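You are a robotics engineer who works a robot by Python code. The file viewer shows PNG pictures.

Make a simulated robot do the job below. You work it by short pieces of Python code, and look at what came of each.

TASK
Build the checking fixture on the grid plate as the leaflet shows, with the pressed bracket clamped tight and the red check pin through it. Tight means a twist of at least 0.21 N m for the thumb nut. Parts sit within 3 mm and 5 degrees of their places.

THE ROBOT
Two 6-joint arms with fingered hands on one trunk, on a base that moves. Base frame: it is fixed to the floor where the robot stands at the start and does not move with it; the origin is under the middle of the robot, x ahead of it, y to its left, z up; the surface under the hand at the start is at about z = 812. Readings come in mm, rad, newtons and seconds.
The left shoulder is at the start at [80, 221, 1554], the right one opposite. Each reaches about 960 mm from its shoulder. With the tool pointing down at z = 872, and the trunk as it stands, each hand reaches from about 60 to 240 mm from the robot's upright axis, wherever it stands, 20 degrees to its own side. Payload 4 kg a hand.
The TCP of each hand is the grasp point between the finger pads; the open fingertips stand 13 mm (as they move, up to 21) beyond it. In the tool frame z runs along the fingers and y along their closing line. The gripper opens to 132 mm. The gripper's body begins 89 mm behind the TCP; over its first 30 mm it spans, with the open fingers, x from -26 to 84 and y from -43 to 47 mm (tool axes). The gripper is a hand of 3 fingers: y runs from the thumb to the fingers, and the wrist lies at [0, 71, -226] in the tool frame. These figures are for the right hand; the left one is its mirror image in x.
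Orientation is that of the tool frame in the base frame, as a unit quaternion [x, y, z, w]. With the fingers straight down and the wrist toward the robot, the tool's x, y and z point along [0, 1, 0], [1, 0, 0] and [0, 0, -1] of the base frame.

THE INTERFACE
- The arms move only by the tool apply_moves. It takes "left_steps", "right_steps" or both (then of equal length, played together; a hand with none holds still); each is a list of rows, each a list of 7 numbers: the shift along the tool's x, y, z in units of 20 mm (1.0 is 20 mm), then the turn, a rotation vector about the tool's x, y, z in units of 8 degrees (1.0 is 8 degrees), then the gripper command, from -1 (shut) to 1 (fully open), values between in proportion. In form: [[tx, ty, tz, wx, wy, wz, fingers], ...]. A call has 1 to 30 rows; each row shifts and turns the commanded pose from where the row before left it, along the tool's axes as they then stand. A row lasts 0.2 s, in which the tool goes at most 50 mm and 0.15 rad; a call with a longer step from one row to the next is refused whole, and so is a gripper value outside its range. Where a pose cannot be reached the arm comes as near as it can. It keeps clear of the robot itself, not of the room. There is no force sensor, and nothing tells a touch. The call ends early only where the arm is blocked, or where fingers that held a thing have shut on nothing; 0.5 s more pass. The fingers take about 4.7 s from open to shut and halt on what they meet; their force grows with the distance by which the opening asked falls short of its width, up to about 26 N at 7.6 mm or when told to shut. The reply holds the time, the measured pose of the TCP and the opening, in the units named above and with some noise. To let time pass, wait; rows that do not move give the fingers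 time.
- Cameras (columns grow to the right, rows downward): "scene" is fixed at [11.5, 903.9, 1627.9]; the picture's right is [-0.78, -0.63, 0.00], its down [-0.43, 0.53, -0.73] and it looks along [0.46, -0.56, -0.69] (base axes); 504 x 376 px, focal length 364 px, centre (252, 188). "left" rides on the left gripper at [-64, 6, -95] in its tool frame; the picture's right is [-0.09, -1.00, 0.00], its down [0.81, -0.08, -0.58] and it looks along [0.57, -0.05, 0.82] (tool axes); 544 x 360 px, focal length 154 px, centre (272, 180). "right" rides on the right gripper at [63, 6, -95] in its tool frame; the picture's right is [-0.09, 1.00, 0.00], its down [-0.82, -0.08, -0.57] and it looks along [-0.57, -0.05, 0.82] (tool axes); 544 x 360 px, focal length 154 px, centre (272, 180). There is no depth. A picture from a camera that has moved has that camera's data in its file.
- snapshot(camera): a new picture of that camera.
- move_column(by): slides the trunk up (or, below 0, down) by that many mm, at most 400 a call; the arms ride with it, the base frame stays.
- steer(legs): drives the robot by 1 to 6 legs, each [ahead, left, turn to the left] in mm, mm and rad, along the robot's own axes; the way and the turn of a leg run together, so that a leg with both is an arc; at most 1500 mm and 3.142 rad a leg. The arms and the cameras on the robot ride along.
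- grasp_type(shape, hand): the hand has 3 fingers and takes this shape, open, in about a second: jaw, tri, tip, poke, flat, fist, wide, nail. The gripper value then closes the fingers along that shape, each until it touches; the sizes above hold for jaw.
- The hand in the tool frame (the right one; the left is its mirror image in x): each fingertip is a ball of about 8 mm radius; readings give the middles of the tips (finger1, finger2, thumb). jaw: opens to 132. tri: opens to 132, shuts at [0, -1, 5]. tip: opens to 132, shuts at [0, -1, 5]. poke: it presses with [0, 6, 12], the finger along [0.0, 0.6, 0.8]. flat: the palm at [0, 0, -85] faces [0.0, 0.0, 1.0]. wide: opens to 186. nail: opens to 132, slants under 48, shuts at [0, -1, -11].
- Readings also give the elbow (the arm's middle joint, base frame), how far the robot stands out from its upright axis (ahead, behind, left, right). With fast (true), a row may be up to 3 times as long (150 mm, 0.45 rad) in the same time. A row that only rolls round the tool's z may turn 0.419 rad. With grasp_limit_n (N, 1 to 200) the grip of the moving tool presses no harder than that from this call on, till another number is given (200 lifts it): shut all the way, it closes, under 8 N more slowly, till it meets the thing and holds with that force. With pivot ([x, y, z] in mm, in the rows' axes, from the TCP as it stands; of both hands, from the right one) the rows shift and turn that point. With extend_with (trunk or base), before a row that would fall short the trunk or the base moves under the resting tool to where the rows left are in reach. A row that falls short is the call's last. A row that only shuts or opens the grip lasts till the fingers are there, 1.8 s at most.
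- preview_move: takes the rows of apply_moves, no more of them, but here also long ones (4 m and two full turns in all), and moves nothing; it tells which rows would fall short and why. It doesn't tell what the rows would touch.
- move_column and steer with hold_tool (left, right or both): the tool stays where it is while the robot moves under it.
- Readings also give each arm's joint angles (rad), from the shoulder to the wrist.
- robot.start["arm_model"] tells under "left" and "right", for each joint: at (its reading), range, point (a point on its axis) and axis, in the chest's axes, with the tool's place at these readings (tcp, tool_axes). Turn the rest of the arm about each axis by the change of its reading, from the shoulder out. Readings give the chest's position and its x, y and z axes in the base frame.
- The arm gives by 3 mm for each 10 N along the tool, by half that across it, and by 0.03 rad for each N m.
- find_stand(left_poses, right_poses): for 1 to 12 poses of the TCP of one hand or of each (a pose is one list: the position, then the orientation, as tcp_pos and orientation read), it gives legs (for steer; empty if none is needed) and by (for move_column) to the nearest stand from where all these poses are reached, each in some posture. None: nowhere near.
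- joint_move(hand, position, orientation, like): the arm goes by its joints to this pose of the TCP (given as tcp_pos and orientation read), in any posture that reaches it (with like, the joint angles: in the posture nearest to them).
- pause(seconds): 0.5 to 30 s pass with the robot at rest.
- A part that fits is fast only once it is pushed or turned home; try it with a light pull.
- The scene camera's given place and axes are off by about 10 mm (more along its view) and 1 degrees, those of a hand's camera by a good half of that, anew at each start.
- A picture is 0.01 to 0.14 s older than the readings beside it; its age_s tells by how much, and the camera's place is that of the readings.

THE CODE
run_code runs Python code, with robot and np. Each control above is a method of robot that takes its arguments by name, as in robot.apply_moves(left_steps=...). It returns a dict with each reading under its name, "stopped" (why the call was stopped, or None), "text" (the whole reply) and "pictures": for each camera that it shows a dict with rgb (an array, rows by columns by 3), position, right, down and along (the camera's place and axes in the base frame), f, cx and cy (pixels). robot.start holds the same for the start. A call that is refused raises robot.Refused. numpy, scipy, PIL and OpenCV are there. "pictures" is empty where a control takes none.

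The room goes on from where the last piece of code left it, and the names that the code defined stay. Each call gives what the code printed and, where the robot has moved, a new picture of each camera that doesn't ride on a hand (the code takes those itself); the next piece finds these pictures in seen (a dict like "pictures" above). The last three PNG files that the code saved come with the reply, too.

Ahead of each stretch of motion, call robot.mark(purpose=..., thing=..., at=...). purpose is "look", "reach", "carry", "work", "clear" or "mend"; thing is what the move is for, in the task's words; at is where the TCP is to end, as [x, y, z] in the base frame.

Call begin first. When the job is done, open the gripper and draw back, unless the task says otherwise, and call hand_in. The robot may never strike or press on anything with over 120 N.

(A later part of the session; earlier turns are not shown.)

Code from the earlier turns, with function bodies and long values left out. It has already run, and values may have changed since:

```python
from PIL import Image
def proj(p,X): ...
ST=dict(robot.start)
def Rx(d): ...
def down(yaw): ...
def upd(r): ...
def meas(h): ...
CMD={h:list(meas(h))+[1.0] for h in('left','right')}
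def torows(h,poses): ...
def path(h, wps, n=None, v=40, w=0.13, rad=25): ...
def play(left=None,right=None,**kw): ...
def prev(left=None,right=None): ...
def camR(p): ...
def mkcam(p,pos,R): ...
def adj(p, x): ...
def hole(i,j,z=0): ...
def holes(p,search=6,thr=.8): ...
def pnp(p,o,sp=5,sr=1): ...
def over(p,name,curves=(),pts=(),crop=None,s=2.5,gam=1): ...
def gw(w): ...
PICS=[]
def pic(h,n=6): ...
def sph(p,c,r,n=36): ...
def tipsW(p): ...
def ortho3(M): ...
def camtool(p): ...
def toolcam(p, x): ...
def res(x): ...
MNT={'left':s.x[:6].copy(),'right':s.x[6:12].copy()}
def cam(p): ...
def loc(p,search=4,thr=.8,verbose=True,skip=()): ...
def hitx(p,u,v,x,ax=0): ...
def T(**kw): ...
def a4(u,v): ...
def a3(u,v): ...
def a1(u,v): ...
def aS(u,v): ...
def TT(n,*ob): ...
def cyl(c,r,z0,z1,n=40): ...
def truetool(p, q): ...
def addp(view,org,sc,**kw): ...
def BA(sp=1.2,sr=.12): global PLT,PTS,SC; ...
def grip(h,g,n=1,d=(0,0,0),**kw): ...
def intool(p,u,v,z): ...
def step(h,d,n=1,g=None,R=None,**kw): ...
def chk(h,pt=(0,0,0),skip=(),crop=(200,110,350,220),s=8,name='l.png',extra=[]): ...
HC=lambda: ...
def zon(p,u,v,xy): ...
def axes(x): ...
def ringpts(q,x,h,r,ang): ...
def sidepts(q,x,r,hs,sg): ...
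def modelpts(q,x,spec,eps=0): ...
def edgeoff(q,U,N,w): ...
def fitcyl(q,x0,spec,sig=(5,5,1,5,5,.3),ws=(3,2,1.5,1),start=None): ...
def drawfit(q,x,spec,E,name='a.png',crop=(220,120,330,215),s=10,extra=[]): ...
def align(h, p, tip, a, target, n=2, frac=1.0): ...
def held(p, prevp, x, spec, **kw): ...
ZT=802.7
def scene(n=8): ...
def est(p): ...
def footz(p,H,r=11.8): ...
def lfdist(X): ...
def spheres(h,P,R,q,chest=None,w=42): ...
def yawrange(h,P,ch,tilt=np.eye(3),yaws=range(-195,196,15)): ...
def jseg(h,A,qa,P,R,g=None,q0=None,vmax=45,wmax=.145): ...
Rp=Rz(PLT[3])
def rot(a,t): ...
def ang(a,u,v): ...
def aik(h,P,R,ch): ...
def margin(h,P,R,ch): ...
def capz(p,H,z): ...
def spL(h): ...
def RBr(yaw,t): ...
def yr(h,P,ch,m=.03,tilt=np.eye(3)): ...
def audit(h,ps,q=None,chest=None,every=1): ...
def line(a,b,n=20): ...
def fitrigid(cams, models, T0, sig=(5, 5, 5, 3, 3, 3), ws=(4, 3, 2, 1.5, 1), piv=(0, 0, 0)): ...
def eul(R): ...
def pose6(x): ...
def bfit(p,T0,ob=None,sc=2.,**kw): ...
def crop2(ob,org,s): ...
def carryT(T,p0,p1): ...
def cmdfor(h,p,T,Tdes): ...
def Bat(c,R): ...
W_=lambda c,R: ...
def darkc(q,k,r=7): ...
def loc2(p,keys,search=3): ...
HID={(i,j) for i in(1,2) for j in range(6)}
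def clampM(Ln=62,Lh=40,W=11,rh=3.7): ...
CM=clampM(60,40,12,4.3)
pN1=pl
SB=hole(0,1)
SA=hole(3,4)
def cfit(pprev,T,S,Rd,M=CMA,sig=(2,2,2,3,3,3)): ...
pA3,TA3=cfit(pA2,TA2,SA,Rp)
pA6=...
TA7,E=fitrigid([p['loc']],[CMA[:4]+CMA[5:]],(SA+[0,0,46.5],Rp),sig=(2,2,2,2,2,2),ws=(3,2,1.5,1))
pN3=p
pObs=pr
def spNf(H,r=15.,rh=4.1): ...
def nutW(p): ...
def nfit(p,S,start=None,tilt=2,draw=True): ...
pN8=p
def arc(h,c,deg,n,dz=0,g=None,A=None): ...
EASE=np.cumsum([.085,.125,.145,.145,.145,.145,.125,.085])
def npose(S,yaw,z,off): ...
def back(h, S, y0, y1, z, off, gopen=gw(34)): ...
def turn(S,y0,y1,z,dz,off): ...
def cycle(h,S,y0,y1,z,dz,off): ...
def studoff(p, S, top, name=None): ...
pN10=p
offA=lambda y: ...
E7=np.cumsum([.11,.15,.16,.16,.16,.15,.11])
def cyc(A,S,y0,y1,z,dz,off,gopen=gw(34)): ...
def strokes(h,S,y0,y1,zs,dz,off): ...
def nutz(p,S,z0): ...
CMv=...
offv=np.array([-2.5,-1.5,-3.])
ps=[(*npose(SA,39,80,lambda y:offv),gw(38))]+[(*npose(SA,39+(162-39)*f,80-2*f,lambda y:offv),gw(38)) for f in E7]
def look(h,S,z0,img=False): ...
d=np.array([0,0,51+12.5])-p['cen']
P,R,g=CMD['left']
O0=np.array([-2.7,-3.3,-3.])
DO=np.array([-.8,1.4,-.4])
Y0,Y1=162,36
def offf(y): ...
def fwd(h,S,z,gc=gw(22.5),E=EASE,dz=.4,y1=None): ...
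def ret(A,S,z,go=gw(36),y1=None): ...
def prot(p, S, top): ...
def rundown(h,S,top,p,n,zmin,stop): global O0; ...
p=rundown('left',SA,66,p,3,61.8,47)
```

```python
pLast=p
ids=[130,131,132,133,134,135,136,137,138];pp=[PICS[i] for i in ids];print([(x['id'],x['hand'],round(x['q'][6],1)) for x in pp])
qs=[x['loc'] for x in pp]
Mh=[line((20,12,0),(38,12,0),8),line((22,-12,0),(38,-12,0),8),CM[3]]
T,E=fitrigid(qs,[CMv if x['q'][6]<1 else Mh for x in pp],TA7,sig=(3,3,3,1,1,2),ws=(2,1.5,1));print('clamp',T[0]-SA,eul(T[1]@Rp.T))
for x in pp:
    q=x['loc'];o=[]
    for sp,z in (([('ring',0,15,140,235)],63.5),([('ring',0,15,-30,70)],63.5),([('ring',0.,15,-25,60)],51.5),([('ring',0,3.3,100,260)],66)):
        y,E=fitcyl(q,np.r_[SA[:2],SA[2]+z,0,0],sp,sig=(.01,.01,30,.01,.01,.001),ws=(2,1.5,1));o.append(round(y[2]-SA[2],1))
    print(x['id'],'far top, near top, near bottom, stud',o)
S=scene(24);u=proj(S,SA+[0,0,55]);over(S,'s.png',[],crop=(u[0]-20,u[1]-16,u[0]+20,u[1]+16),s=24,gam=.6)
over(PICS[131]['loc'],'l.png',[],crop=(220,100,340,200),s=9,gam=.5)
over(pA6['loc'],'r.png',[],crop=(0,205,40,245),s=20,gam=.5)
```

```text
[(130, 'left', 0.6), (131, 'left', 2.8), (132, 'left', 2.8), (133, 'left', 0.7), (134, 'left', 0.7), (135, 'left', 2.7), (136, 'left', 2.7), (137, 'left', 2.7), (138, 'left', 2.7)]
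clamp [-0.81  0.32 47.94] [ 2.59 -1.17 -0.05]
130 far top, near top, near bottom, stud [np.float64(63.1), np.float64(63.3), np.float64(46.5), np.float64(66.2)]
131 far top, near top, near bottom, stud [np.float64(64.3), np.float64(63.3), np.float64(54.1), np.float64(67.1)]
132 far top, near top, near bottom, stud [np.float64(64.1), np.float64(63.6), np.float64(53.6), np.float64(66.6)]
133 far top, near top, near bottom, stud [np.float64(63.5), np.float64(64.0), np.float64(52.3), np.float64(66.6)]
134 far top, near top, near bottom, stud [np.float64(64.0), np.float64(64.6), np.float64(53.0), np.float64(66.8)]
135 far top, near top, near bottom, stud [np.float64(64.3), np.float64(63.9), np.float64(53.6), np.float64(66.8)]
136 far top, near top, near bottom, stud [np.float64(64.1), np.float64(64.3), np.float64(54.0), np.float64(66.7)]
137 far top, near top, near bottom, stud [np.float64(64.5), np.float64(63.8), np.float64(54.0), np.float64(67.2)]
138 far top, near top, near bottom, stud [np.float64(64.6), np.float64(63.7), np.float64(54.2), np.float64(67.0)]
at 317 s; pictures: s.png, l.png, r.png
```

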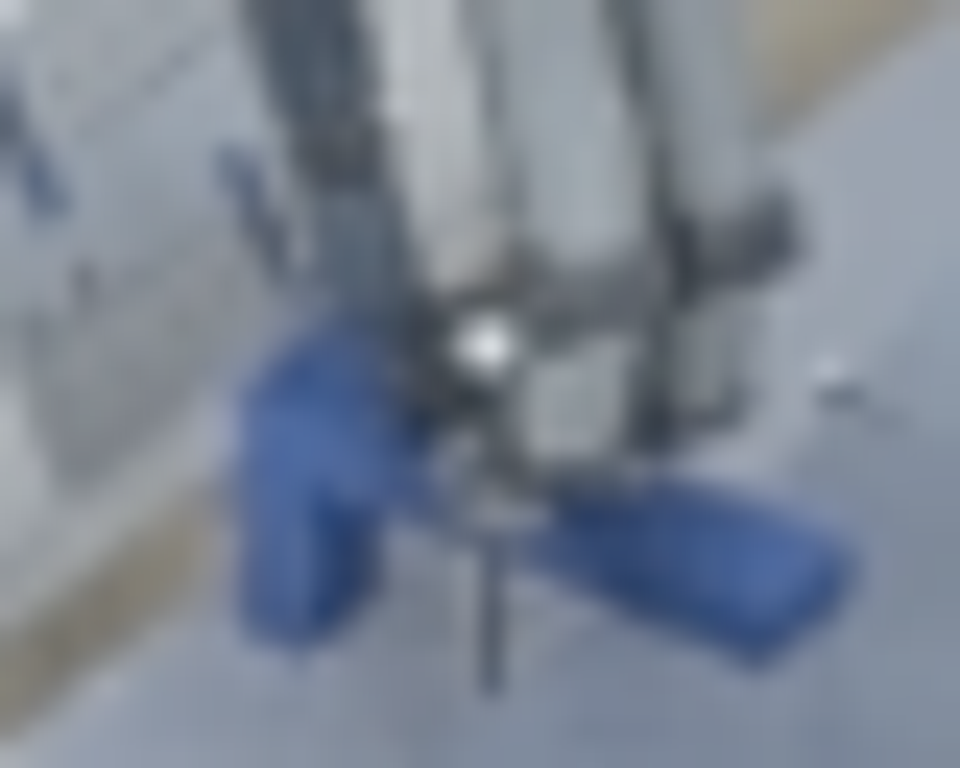

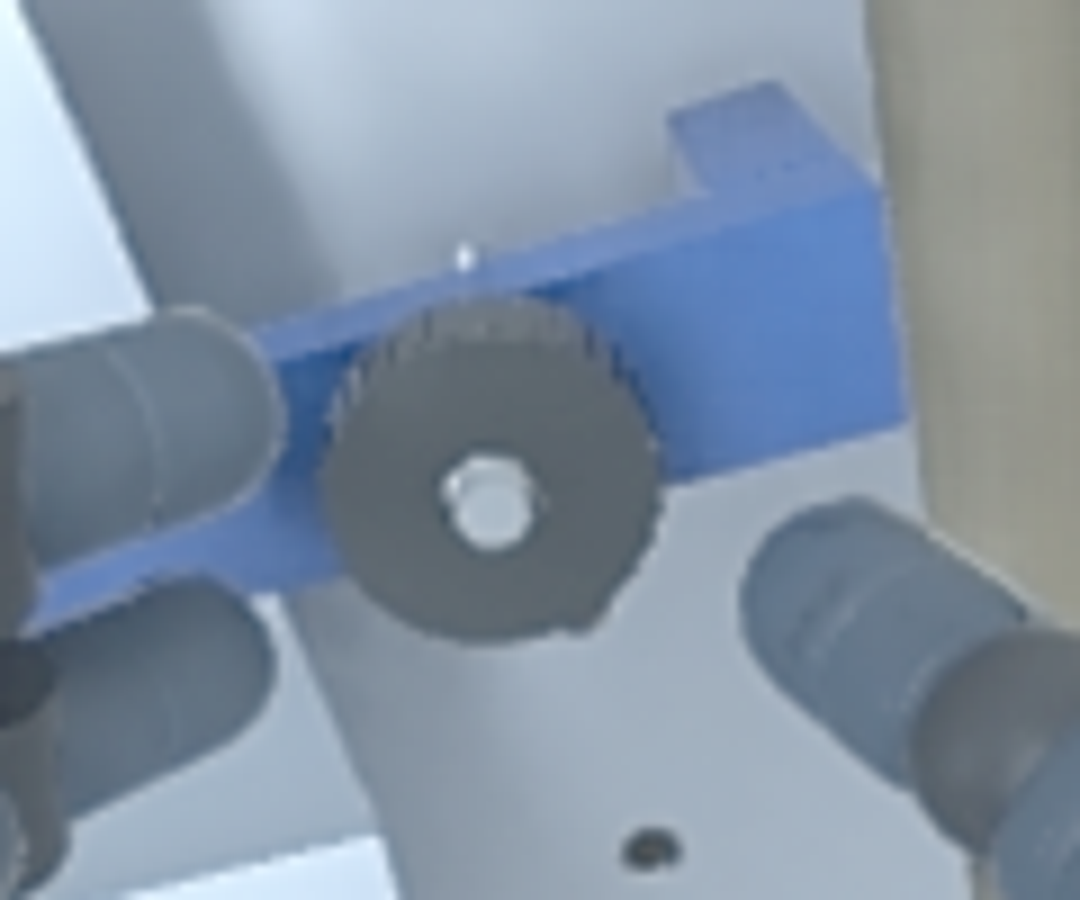

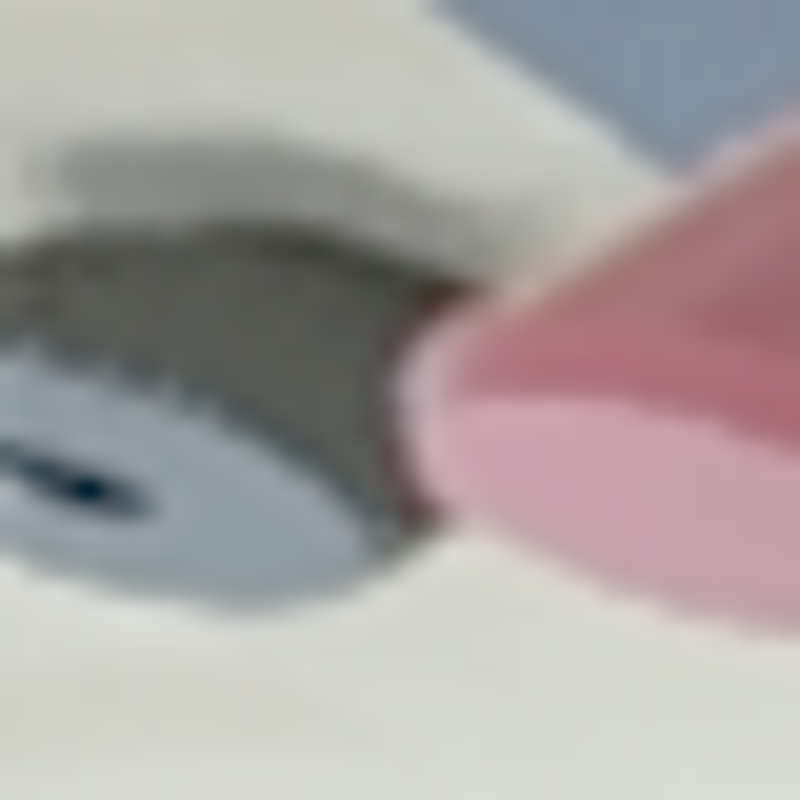

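```python
N1=np.array([589,446.8,812.]);N2=np.array([783.5,400.5,812.]);L=[]
for x in PICS:
    q=x.get('loc') or cam(x)
    for N in (N1,N2):
        if N is N2 and x['id']>=pN1['id']: continue
        d=N-q['position']
        if d@q['along']<20: continue
        u=proj(q,N)
        if 8<u[0]<536 and 8<u[1]<350:
            sz=np.linalg.norm(proj(q,N+[0,0,5])-proj(q,N-[0,0,5]));L.append((sz,x['id'],N,np.degrees(np.arcsin(-d[2]/np.linalg.norm(d))),u))
L.sort(key=lambda t:-t[0]);W=Image.new('RGB',(1200,900))
for k,(sz,i,N,el,u) in enumerate(L[:12]):
    x=PICS[i];q=x.get('loc') or cam(x);print(k,i,round(sz,1),N,round(el),u)
    W.paste(over(q,None,[],crop=(u[0]-25,u[1]-25,u[0]+25,u[1]+25),s=6,gam=.6),(k%4*300,k//4*300))
W.save('a.png')
over(pN3['loc'],'b.png',[],crop=(345,80,544,300),s=5,gam=1)
over(pA3['loc'],'c.png',[],crop=(0,0,160,60),s=7,gam=1)
```

```text
0 56 18.7 [589.  446.8 812. ] 40 [35.42 58.4 ]
1 57 18.3 [589.  446.8 812. ] 40 [37.92 59.67]
2 91 16.7 [589.  446.8 812. ] 39 [29.61 59.61]
3 95 15.5 [589.  446.8 812. ] 40 [46.48 58.14]
4 3 11.0 [589.  446.8 812. ] 61 [382.24  32.09]
5 110 10.8 [589.  446.8 812. ] 21 [  9.2 226.1]
6 4 10.5 [589.  446.8 812. ] 61 [381.09  37.65]
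7 38 9.9 [589.  446.8 812. ] 15 [ 84.9  271.31]
8 37 9.9 [589.  446.8 812. ] 15 [ 84.89 271.41]
9 25 9.8 [589.  446.8 812. ] 29 [378.43 239.75]
10 24 9.7 [589.  446.8 812. ] 29 [378.36 238.48]
11 38 9.5 [783.5 400.5 812. ] 29 [172.71 231.14]
at 317 s; pictures: a.png, b.png, c.png
```

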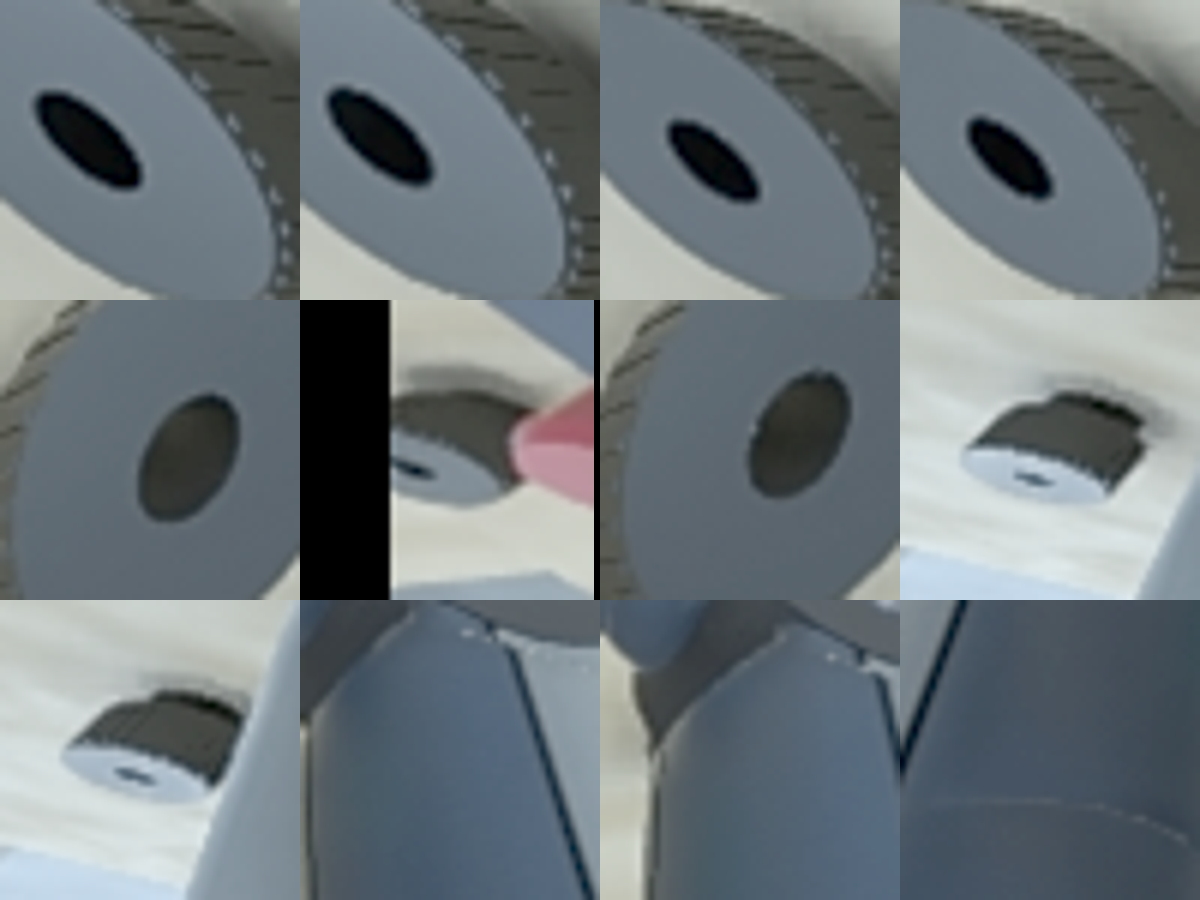

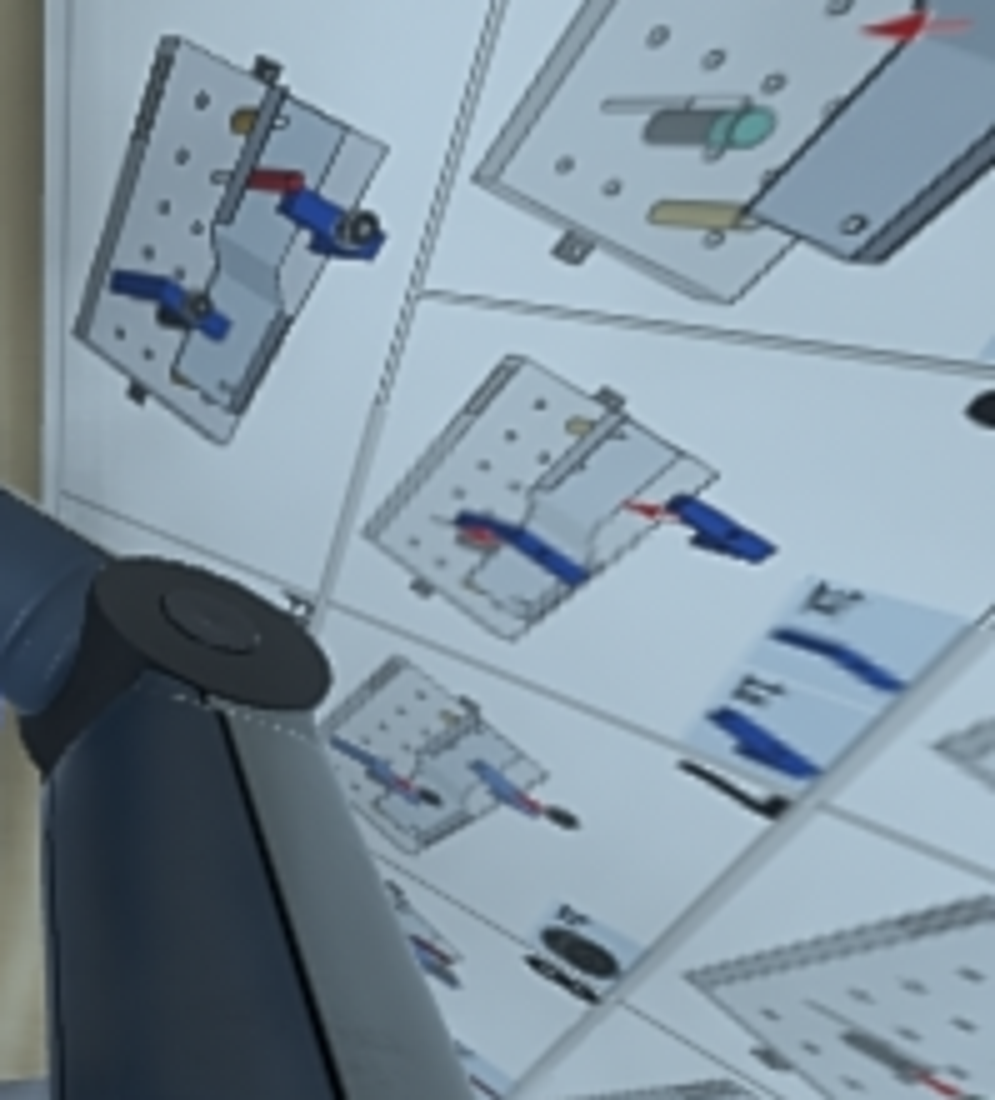

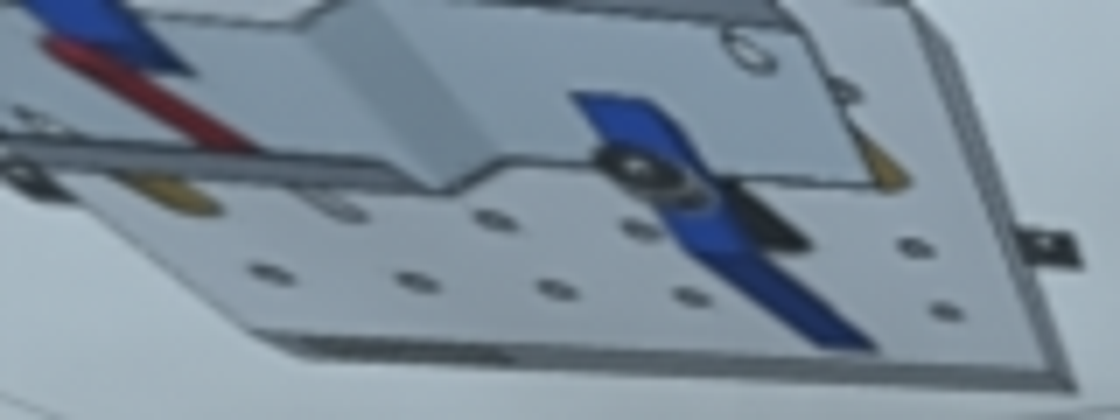

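```python
O0=np.array([-2.45,-3.,-1.8])
P,R=npose(SA,Y0,63.2,offf);print(P-CMD['left'][0])
GF=gw(15)
play(left=[(P,R,gw(32)),(P,R,GF)]);print(ST['left_fingertips']);pa=look('left',SA,52)
play(left=[(*npose(SA,Y0-f,63.,offf),GF) for f in (5,11,17,23,29,35,41,46)]);print(ST['left_fingertips']);pb=look('left',SA,52)
W=Image.new('RGB',(1400,600))
for k,x in enumerate((pa,pb)): W.paste(over(x['loc'],None,[],crop=(240,130,310,190),s=10,gam=.5),(k*700,0));print(prot(x,SA,66))
W.save('l.png')
```

```text
[-0.12 -0.99  0.26]
left tcp [704.3  58.7 884.4] err [-0.87 -2.49 -1.78] rot err [ 0.51  0.08 -0.23] w 23.7 q [-0.037, -0.112, 0.0, 1.525, 0.248, -0.75, 2.738] chest [229.5, -127.5, 1578.8] t 318.5
[[-12.8, 15.2, 3.7], [12.3, 19.0, 4.0], [0.2, -18.5, 3.3]]
  holes 4 true-cmd [-1.8 -2.6 -2.2] grip centre [ 0.6  0.4 62.8] yaw err -0.29 nut base [ 0.04 -0.73 51.59]
left tcp [701.6  55.7 883.7] err [-3.4  -4.45 -2.42] rot err [0.31 0.19 0.6 ] w 23.4 q [0.077, -0.017, 0.0, 1.428, 0.686, -1.197, 1.777] chest [228.0, -128.3, 1579.1] t 320.7
[[-12.6, 17.9, 5.1], [11.8, 15.5, 4.8], [0.2, -18.5, 3.3]]
  holes 2 true-cmd [-5.2 -4.1 -2.6] grip centre [-2.4 -1.6 62.3] yaw err 0.59 nut base [ 0.03 -0.3  52.07]
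2.4910121423760074
2.4199748908249603
at 321 s; pictures: scene, l.png
```

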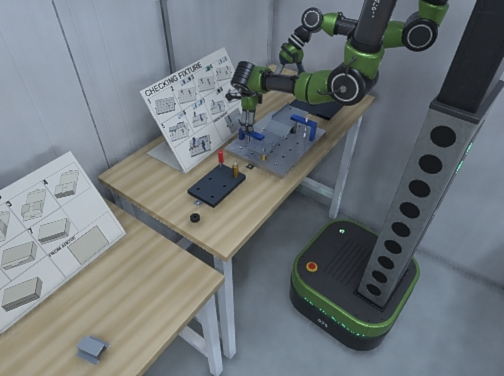

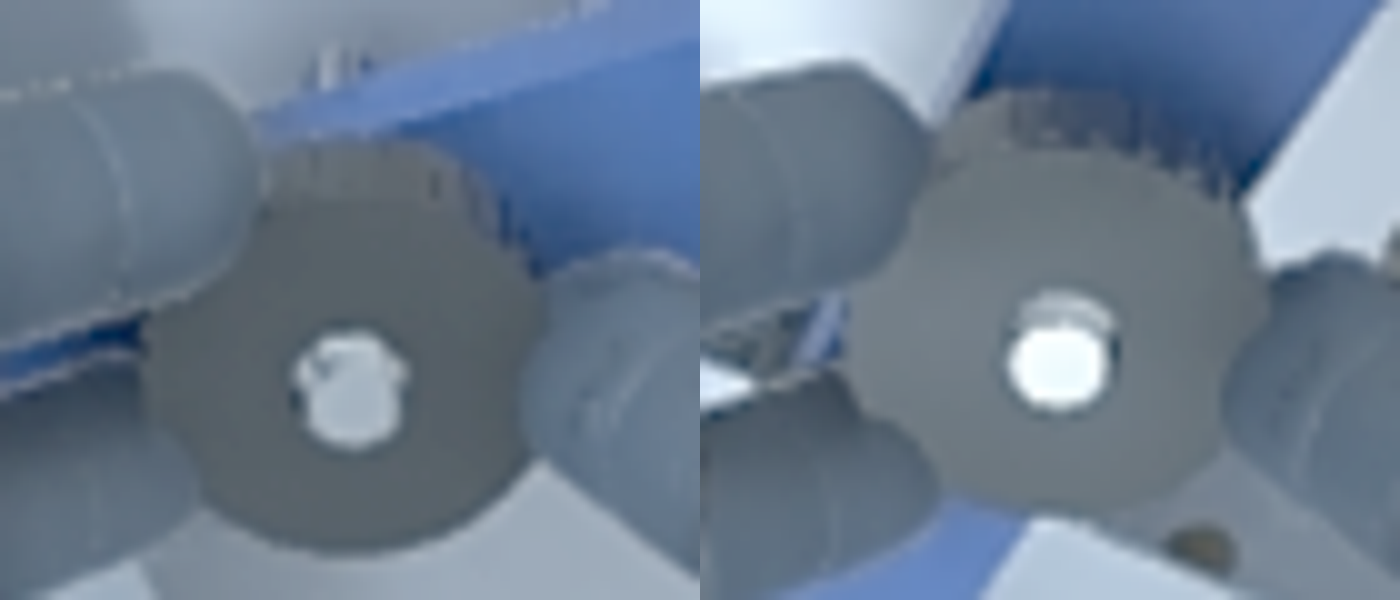

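```python
qb=list(ST['left_joint angles']);Rb=meas('left')[1]
grip('left',gw(38));pc=look('left',SA,52,True)
d1=eul(pc['true'][1]@pb['true'][1].T);d2=eul(meas('left')[1]@Rb.T);d3=eul(camR(cam(pc))@camR(cam(pb)).T)
print('spring back',d1,d2,d3,'torque',-np.radians([d1[2],d2[2],d3[2]])/.03, np.array(ST['left_joint angles'])-qb)
print(prot(pc,SA,66))
```

```text
left tcp [702.9  57.6 883. ] err [-2.1  -2.55 -3.12] rot err [ 0.36 -0.03  0.13] w 39.4 q [0.079, -0.014, 0.0, 1.426, 0.686, -1.203, 1.766] chest [228.7, -128.1, 1577.9] t 321.9
no holes
  holes 0 true-cmd [-2.2 -1.7 -3. ] grip centre [ 0.5  0.8 62. ] yaw err -0.01 nut base [ 1.08  0.37 51.03]
spring back [ 0.08 -0.2  -0.6 ] [ 0.05 -0.22 -0.47] [ 0.07 -0.2  -0.65] torque [0.35 0.28 0.38] [ 0.    0.    0.   -0.    0.   -0.01 -0.01]
2.358675057817777
at 322 s; pictures: scene, l.png
```

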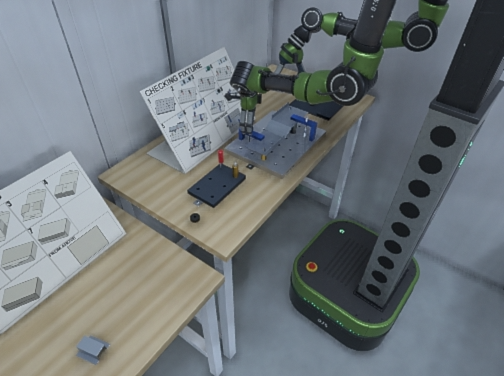

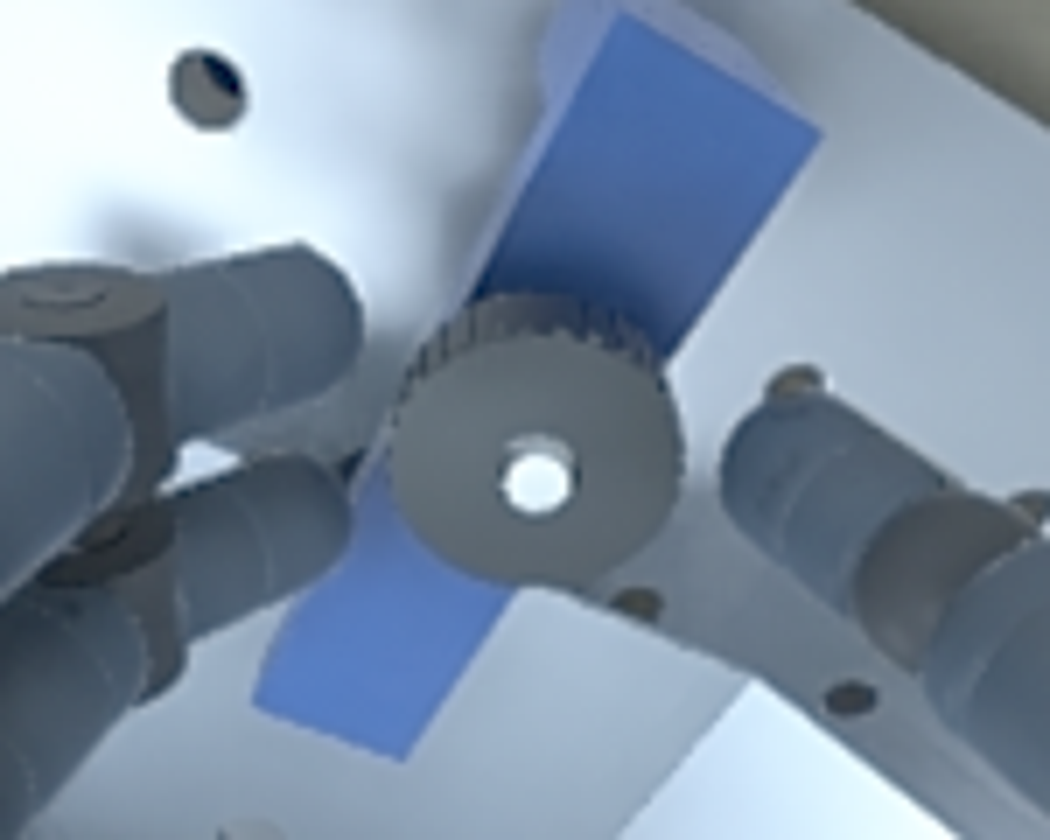

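```python
T,E=fitrigid([pc['loc']],[CMv],(SA+[0,0,47],Rp),sig=(3,3,3,.5,.5,4),ws=(3,2,1.5,1));print('clamp',T[0]-SA,eul(T[1]@Rp.T))
CMD['left'][0]=CMD['left'][0]+[-1.5,-1.8,-1.8]   # my book-keeping had drifted from the robot's aim
ch=ST['chest position'];print(yr('right',(700,-370,965),ch),yr('left',(589,446.8,816),ch),yr('left',SB+[0,0,90],ch))
tc=toolcam(pObs,MNT['right'])
for y in (-122,-130,-138):
    R=down(y);P=np.array([700,-370,965.]);q=mkcam(cam(pObs),P+R@tc['position'],R@camR(tc));print(y,proj(q,SB+[0,0,85]),proj(q,hole(1,4,50)))
P=CMD['left'][0]
psL=path('left',[(P+[0,0,35],None,None,20),((670,130,955),down(130),gw(44)),((605,380,940),down(158),None),((589,446.8,862),down(165)@Rx(-1),gw(44))])
audit('left',psL);print(len(psL))
```

```text
clamp [ 0.39  0.77 46.08] [ 0.06  0.44 -0.47]
[(170, 65, 105), (-70, -175, 105)] [(-120, -30, 90), (135, -135, 90)] [(150, -90, 120), (20, 135, 115)]
-122 [211.92 264.06] [164.16 262.11]
-130 [231.36 267.66] [187.77 268.89]
-138 [250.4  269.88] [210.17 273.84]
0 [703.  58. 904.] tilt 0 [ 0.09 -0.02  1.48  0.68 -1.26  1.79] e 0.0 leaf 94 zmin 890 ymin -5
1 [700.  67. 923.] tilt 0 [ 0.11 -0.04  1.57  0.67 -1.3   1.83] e 0.0 leaf 107 zmin 909 ymin 3
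2 [684. 100. 940.] tilt 0 [ 0.2  -0.09  1.67  0.66 -1.32  1.88] e 0.0 leaf 125 zmin 925 ymin 15
3 [669. 133. 955.] tilt 0 [ 0.3  -0.13  1.75  0.65 -1.35  1.92] e 0.0 leaf 140 zmin 940 ymin 11
4 [659. 172. 953.] tilt 0 [ 0.42 -0.13  1.75  0.66 -1.37  1.89] e 0.0 leaf 143 zmin 938 ymin 10
5 [649. 210. 950.] tilt 0 [ 0.53 -0.13  1.73  0.67 -1.39  1.85] e 0.0 leaf 146 zmin 936 ymin 10
6 [639. 249. 948.] tilt 0 [ 0.63 -0.1   1.7   0.67 -1.4   1.82] e 0.0 leaf 150 zmin 933 ymin 14
7 [629. 287. 946.] tilt 0 [ 0.73 -0.07  1.66  0.68 -1.41  1.8 ] e 0.0 leaf 153 zmin 931 ymin 21
8 [619. 326. 943.] tilt 0 [ 0.83 -0.03  1.62  0.68 -1.41  1.78] e 0.0 leaf 156 zmin 929 ymin 33
9 [609. 365. 941.] tilt 0 [ 0.91  0.01  1.56  0.68 -1.41  1.77] e 0.0 leaf 164 zmin 926 ymin 49
10 [601. 395. 922.] tilt 0 [ 0.97  0.07  1.44  0.69 -1.36  1.73] e 0.0 leaf 166 zmin 908 ymin 66
11 [595. 421. 892.] tilt 0 [ 1.01  0.13  1.28  0.69 -1.28  1.67] e 0.0 leaf 166 zmin 878 ymin 87
12 [589. 447. 862.] tilt 0 [ 1.05  0.21  1.08  0.71 -1.19  1.6 ] e 0.0 leaf 171 zmin 848 ymin 114
13
at 322 s; pictures: none, as the robot has not moved
```

```python
psR=path('right',[((700,-370,965),down(-136),None)],n=8);psR+= [psR[-1]]*(len(psL)-8);audit('right',psR[:8],every=3)
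robot.mark(purpose='reach',thing='second thumb nut',at=[589,446.8,817])
play(left=psL,right=psR)
pl=pic('left');ql=est(pl);pM0=pl;print(pl['true'][0]-CMD['left'][0])
spT=[('ring',0,4.1,-180,175),('ring',0,15,100,260),('ring',-10.5,15,-70,70)]
x,E=fitcyl(ql,np.r_[589,446.8,ZT+15.5,0,0],spT,sig=(8,8,.3,.01,.01,.01),ws=(5,3,2,1.5,1));print(x)
drawfit(ql,x,spT,E,name='l.png',crop=(210,90,330,210),s=8)
```

```text
0 [ 700. -195.  961.] tilt 0 [-0.27 -0.03  1.67  0.49 -1.12  2.33] e 0.0 leaf 154 zmin 946 ymin -419
3 [ 700. -270.  962.] tilt 0 [-0.08 -0.08  1.72  0.53 -1.18  2.24] e 0.0 leaf 192 zmin 948 ymin -425
6 [ 700. -345.  964.] tilt 0 [ 0.12 -0.09  1.73  0.57 -1.24  2.14] e 0.0 leaf 249 zmin 950 ymin -457
7 [ 700. -370.  965.] tilt 0 [ 0.19 -0.08  1.73  0.58 -1.26  2.11] e 0.0 leaf 270 zmin 951 ymin -481
left tcp [590.5 449.6 863.6] err [1.5 2.8 1.6] rot err [ 0.33 -0.23 -0.12] w 43.7 q [1.051, 0.195, 0.0, 1.11, 0.712, -1.196, 1.599] chest [228.3, -127.7, 1577.9] t 325.4
right tcp [ 701.1 -371.8  967.2] err [ 1.1 -1.8  2.2] rot err [ 0.02 -0.26 -0.01] w 41.9 q [0.201, -0.086, 0.0, 1.744, 0.592, -1.267, 2.098] chest [228.3, -127.7, 1577.9] t 325.4
[1.13 2.84 2.39]
[591.41 447.08 818.15  -0.    -0.    -0.  ]
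at 325 s; pictures: scene, l.png
```

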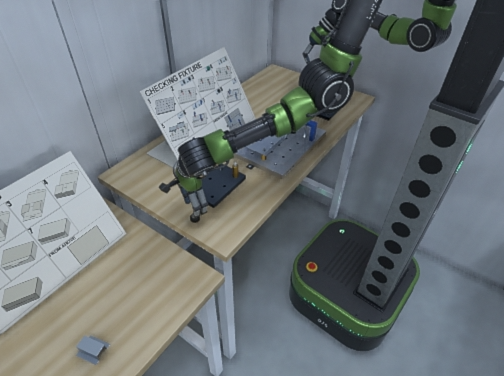

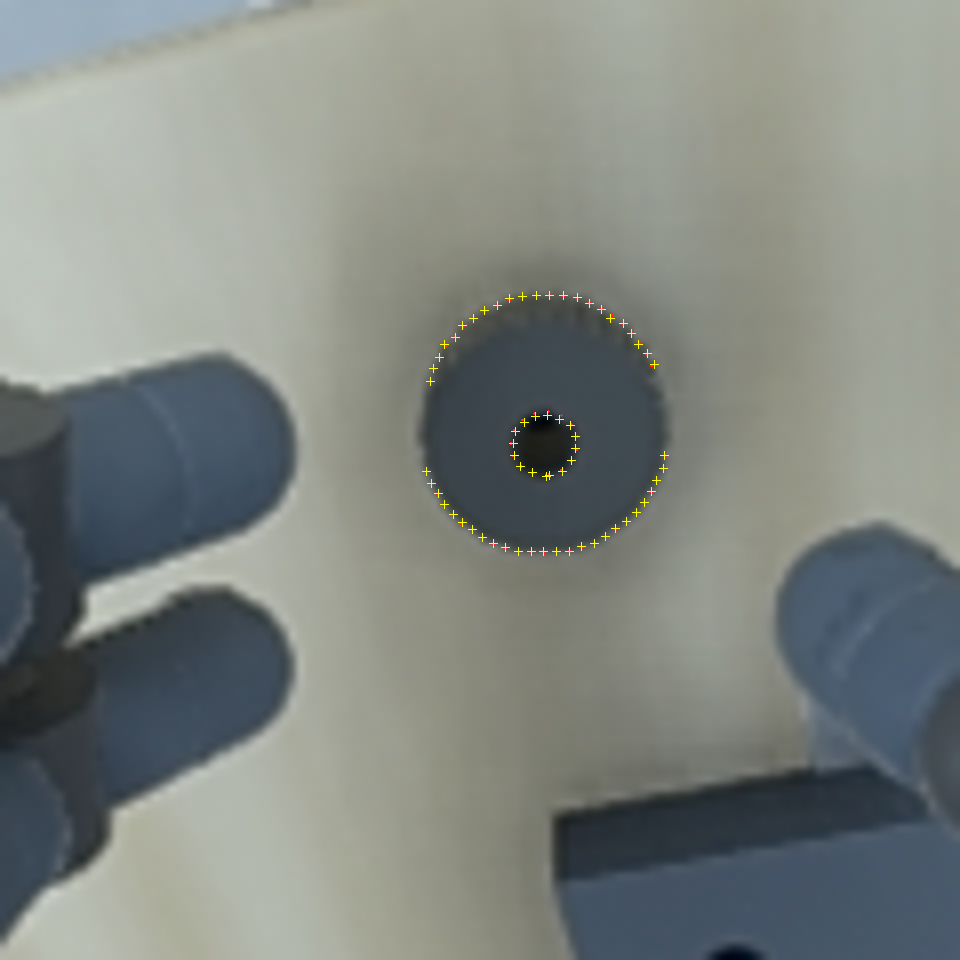

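```python
RN=down(165)@Rx(-1);PN=x[:3]-RN@[0,1.,-.8]-(pl['true'][0]-CMD['left'][0])*[.8,.8,.6];print(PN)
play(left=path('left',[(PN+[0,0,20],RN,gw(43)),(PN,RN,gw(41),15)],n=4))
pl=pic('left');ql=est(pl);pM1=pl
x,E=fitcyl(ql,x,spT,sig=(4,4,4,.01,.01,.01),ws=(4,3,2,1.5,1));P,R=pl['true'];d=R.T@(x[:3]-P);print(x,d)
e=R@(d-[0,1,-.8]);print(e)
if np.linalg.norm(e)<3.5:
    PL=CMD['left'][0]+e*.8
    play(left=[(PL,RN,gw(37)),(PL,RN,-1),(PL,RN,-1)]);print(ST['left_fingertips'])
    if 21<ST['left_width']<27:
        robot.mark(purpose='carry',thing='second thumb nut',at=[float(v) for v in SB+[0,0,94]])
        play(left=path('left',[(PL+[0,0,12],None,None,10),(PL+[0,-8,50],None,None,25)],n=3))
pl=pic('left');ql=est(pl);pM2=pl
spH=[('ring',0,4.1,-180,175),('ring',0,15,140,235),('ring',0,15,-30,70),('ring',-10.5,15,-25,60)]
P,R=pl['true'];x,E=fitcyl(ql,np.r_[P+R@[0,1,-.8],0,0],spH,sig=(2,2,2,3,3,.01),ws=(3,2,1.5,1));b,a_=axes(x);print(R.T@(b-P),R.T@a_,x[3:5])
drawfit(ql,x,spH,E,name='l.png',crop=(235,125,315,195),s=12)
psL=path('left',[((585,385,945),down(160),-1),((570,0,975),down(134),-1),(SB+[0,15,140],down(130)@Rx(-1),-1),(SB+[0,0,118],None,-1,20)]);psL=[(P,R,-1) for P,R,g in psL];audit('left',psL,every=2);prev(left=psL)
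```

```text
[591.46 444.56 815.9 ]
left tcp [590.6 445.  817.1] err [-0.86  0.44  1.2 ] rot err [ 0.33 -0.23 -0.12] w 40.4 q [1.042, 0.265, 0.0, 0.862, 0.77, -1.058, 1.473] chest [228.1, -126.6, 1577.6] t 326.8
[589.73 446.66 817.9   -0.    -0.    -0.  ] [-0.85  1.32 -0.29]
[-0.09  0.91 -0.5 ]
left tcp [590.9 445.  817. ] err [-0.49 -0.28  1.5 ] rot err [ 0.33 -0.23 -0.12] w 21.5 q [1.042, 0.265, 0.0, 0.86, 0.77, -1.058, 1.471] chest [228.1, -126.7, 1577.6] t 328.5
[[-12.3, 19.9, 4.8], [12.1, 20.0, 5.4], [-0.2, -16.6, 3.4]]
left tcp [590.9 437.5 865.9] err [-0.49  0.22  0.4 ] rot err [ 0.33 -0.23  0.04] w 21.5 q [1.035, 0.162, 0.0, 1.162, 0.707, -1.199, 1.623] chest [227.9, -127.0, 1577.6] t 329.7
[-0.58  3.52 -0.69] [ 0.04  0.06 -1.  ] [-3.23 -1.84]
0 [589. 416. 898.] tilt 0 [ 1.01  0.1   1.33  0.69 -1.3   1.69] e 0.0 leaf 172 zmin 884 ymin 78
2 [584. 364. 947.] tilt 0 [ 0.96 -0.04  1.63  0.68 -1.43  1.78] e 0.0 leaf 188 zmin 932 ymin 35
4 [581. 286. 953.] tilt 0 [ 0.82 -0.19  1.8   0.67 -1.42  1.82] e 0.0 leaf 199 zmin 938 ymin -7
6 [578. 209. 959.] tilt 0 [ 0.63 -0.32  1.92  0.66 -1.36  1.89] e 0.0 leaf 213 zmin 944 ymin -31
8 [575. 131. 965.] tilt 0 [ 0.37 -0.41  2.01  0.62 -1.25  2.03] e 0.0 leaf 227 zmin 950 ymin -25
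10 [572.  53. 971.] tilt 0 [ 0.05 -0.45  2.05  0.53 -1.13  2.24] e 0.0 leaf 242 zmin 956 ymin 1
12 [568. -24. 971.] tilt 0 [-0.28 -0.42  2.03  0.39 -1.03  2.51] e 0.0 leaf 254 zmin 957 ymin -78
14 [562. -90. 955.] tilt 1 [-0.54 -0.35  1.94  0.25 -0.95  2.74] e 0.0 leaf 258 zmin 941 ymin -147
15 [ 562. -101.  939.] tilt 1 [-0.58 -0.33  1.88  0.23 -0.9   2.77] e 0.0 leaf 251 zmin 925 ymin -158
every row is in reach
left fingertips at the last pose, as now bent (base frame): [[559.0, -81.0, 933.0], [541.0, -96.0, 933.0], [573.0, -116.0, 934.0]]
at 330 s; pictures: scene, l.png
```

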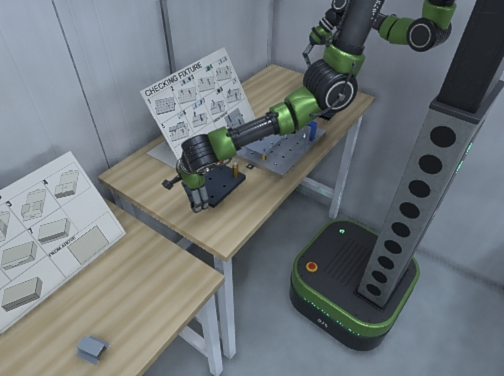

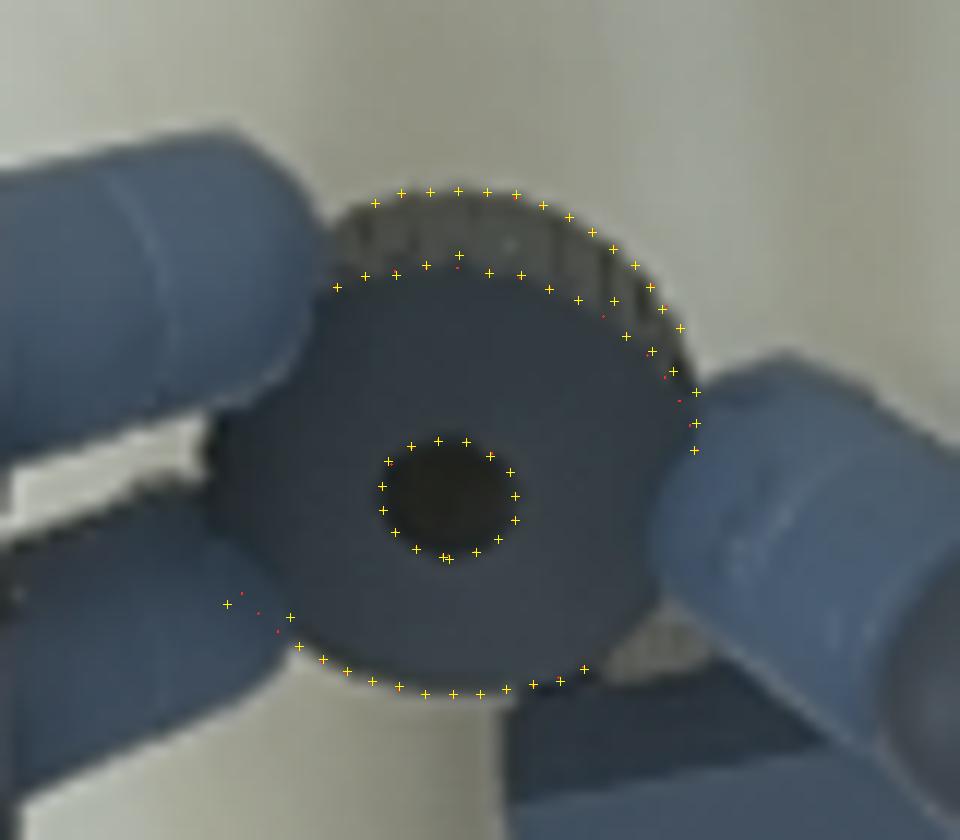

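```python
Tn=(R.T@(b-P),R.T@a_) if False else None
P,R=pM2['true'];nt=R.T@(b-P);na=R.T@a_
Re=down(127)@Rx(-2.5);Pe=SB+[0,0,119]-Re@nt
psL=path('left',[((585,385,945),down(160),-1),((570,0,972),down(132),-1),(Pe+[0,15,20],Re,-1),(Pe,None,-1,20)]);psL=[(P,R,-1) for P,R,g in psL];print(Re@na)
play(left=psL)
p=chk('left',skip=HID,crop=None,s=2,name='l0.png');pM3=p
P,R=p['true'];a0=R@na;x,E=fitcyl(p['loc'],np.r_[P+R@nt,np.degrees(a0[:2]/a0[2])],spH,sig=(2,2,2,4,4,.01),ws=(2,1.5,1));b,a_=axes(x);print(b-SB,R.T@(b-P),R.T@a_,x[3:5])
drawfit(p['loc'],x,spH,E,name='l.png',crop=(235,125,315,195),s=12)
pr=pic('right',12);qr=loc(pr,skip=HID);pr['loc']=qr;pObs2=pr
u=proj(qr,SB+[0,0,95]);over(qr,'r.png',[],crop=(u[0]-25,u[1]-25,u[0]+25,u[1]+25),s=16,gam=.6)
```

```text
[-0.04 -0.01  1.  ]
left tcp [ 564.3 -105.6  937.5] err [ 0.23 -1.07 -1.83] rot err [ 0.83  0.17 -0.03] w 21.8 q [-0.604, -0.304, 0.0, 1.861, 0.225, -0.949, 2.749] chest [228.4, -127.7, 1577.5] t 333.3
loc 4 shift [-0.13  0.08 -1.54] rot [ 0.01 -0.03  0.04] rms 0.055
true [ 561.06 -105.06  936.49] true-cmd [-3.01 -0.52 -2.84] pt [ 561.06 -105.06  936.49] tips [[-11.7, 18.8, 4.9], [12.2, 18.4, 5.3], [-0.2, -16.6, 3.4]]
[ -2.87  -0.8  116.25] [-0.52  3.23 -0.77] [ 0.05  0.04 -1.  ] [-2.   -2.52]
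no holes
at 333 s; pictures: scene, l0.png, l.png, r.png
```

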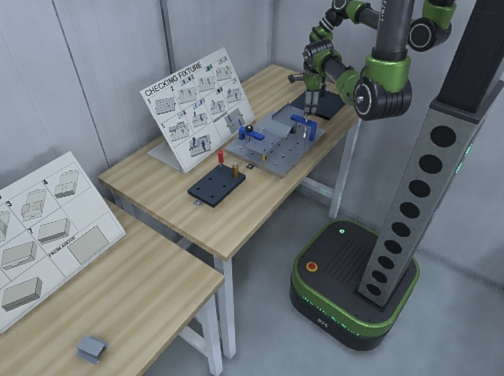

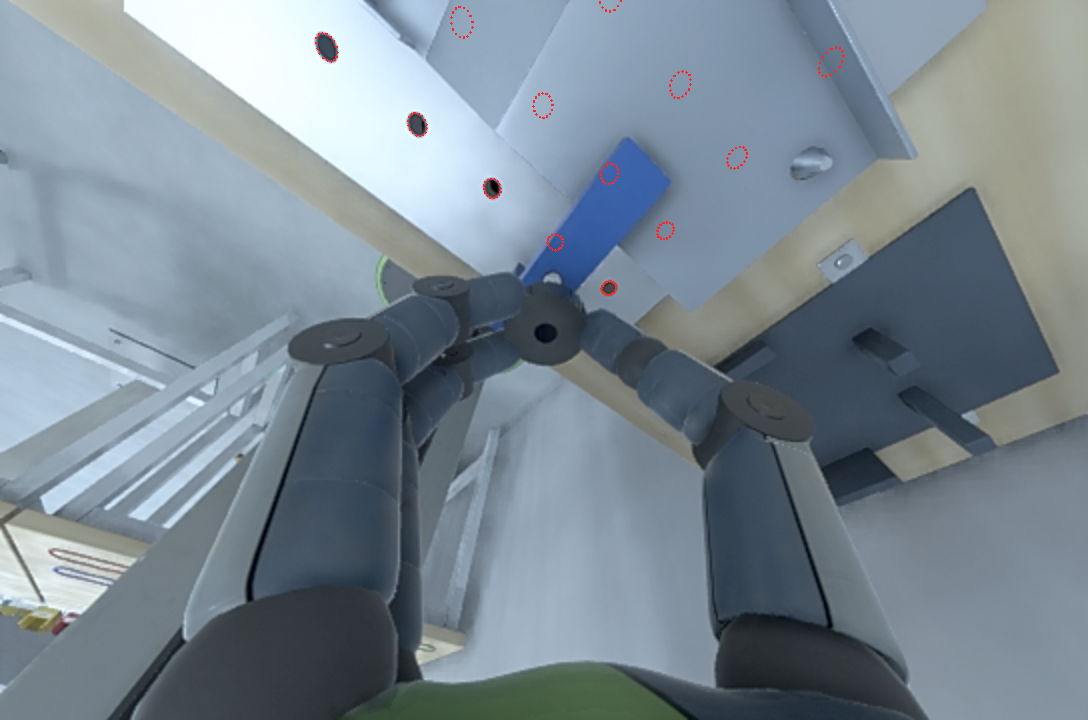

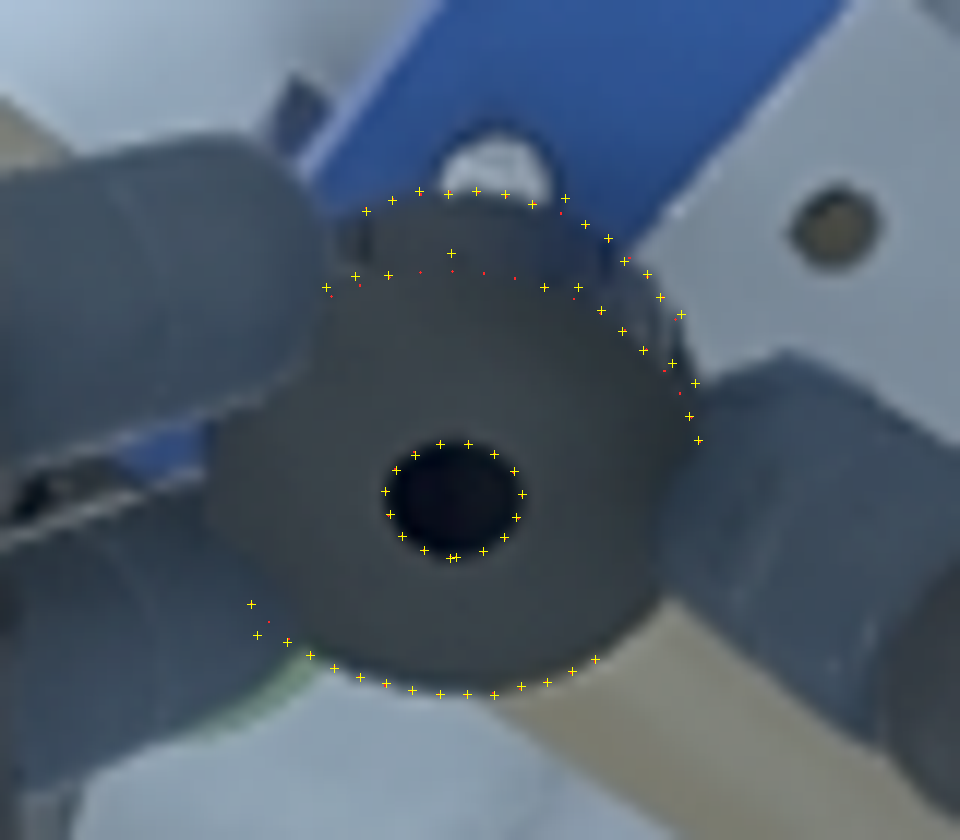

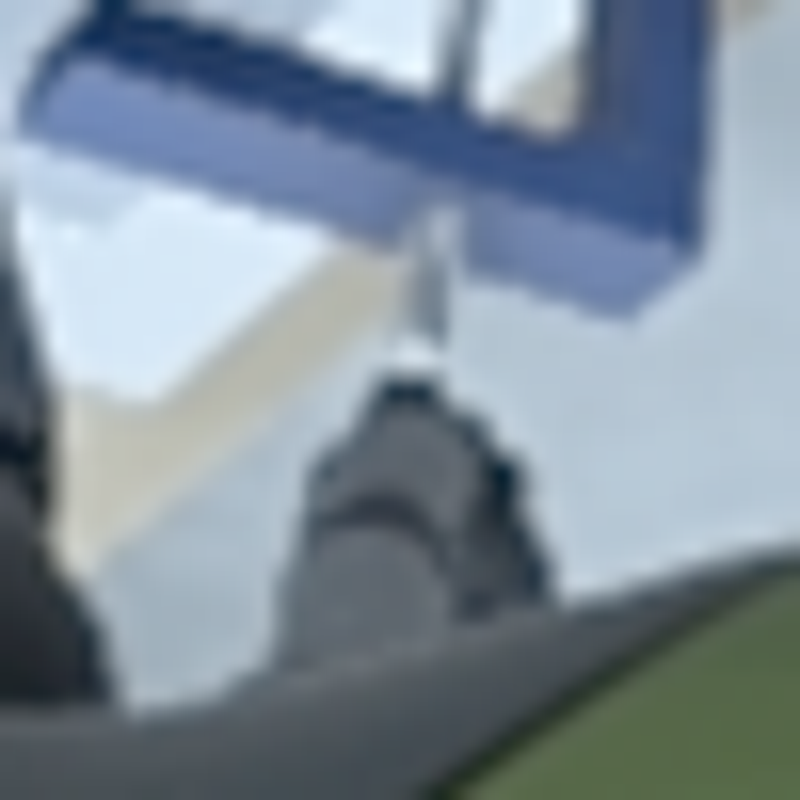

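```python
nt=np.array([-.5,3.25,-.75]);na=np.array([.04,.045,-1.]);na/=np.linalg.norm(na);nb=nt-16*na
b,a_=nutW(pM3);print(b-SB,a_)
align('left',pM3,b,a_,SB+[0,0,95],n=2)
p=chk('left',skip=HID,name=None);pM4=p;b,a_=nutW(p);print(b-SB,a_)
d=np.r_[(SB-b)[:2]*.9,0]
if np.linalg.norm(d)>.7:
    step('left',d+[0,0,93.3-(b[2]-SB[2])],1)
    p=chk('left',skip=HID,name=None);pM4=p;b,a_=nutW(p);print(b-SB,a_)
P,R=p['true'];x,E=fitcyl(p['loc'],np.r_[P+R@nt,0,0],spH,sig=(2,2,2,4,4,.01),ws=(2,1.5,1));print(x[:3]-SB,x[3:5])
over(p['loc'],'l.png',[],crop=(200,100,350,220),s=7,gam=.6)
```

```text
[ -2.42  -0.29 100.25] [-0.03 -0.03  1.  ]
left tcp [ 565.8 -104.7  933. ] err [-1.14 -0.93 -1.14] rot err [0.39 0.12 0.02] w 21.8 q [-0.553, -0.291, 0.0, 1.84, 0.307, -0.955, 2.688] chest [228.3, -127.4, 1577.5] t 334.1
loc 4 shift [-1.26 -1.08  0.09] rot [-0.05  0.01  0.02] rms 0.052
true [ 564.62 -105.    932.86] true-cmd [-2.33 -1.24 -1.29] pt [ 564.62 -105.    932.86] tips [[-11.7, 18.8, 4.9], [12.2, 18.4, 5.3], [-0.2, -16.6, 3.4]]
[ 0.73 -0.74 96.54] [-0.  0.  1.]
left tcp [ 564.6 -105.5  929.6] err [-1.68 -2.4  -1.3 ] rot err [ 0.46  0.26 -0.09] w 21.8 q [-0.553, -0.293, 0.0, 1.831, 0.309, -0.948, 2.684] chest [228.3, -127.5, 1577.5] t 334.6
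loc 4 shift [-0.27 -0.35 -0.82] rot [-0.02  0.    0.04] rms 0.045
true [ 563.48 -104.25  929.63] true-cmd [-2.81 -1.14 -1.27] pt [ 563.48 -104.25  929.63] tips [[-11.7, 18.8, 4.9], [12.2, 18.4, 5.3], [-0.2, -16.6, 3.4]]
[-0.45  0.04 93.32] [-0.  0.  1.]
[ -0.25   0.14 109.56] [-0.07 -0.95]
at 335 s; pictures: scene, l.png
```

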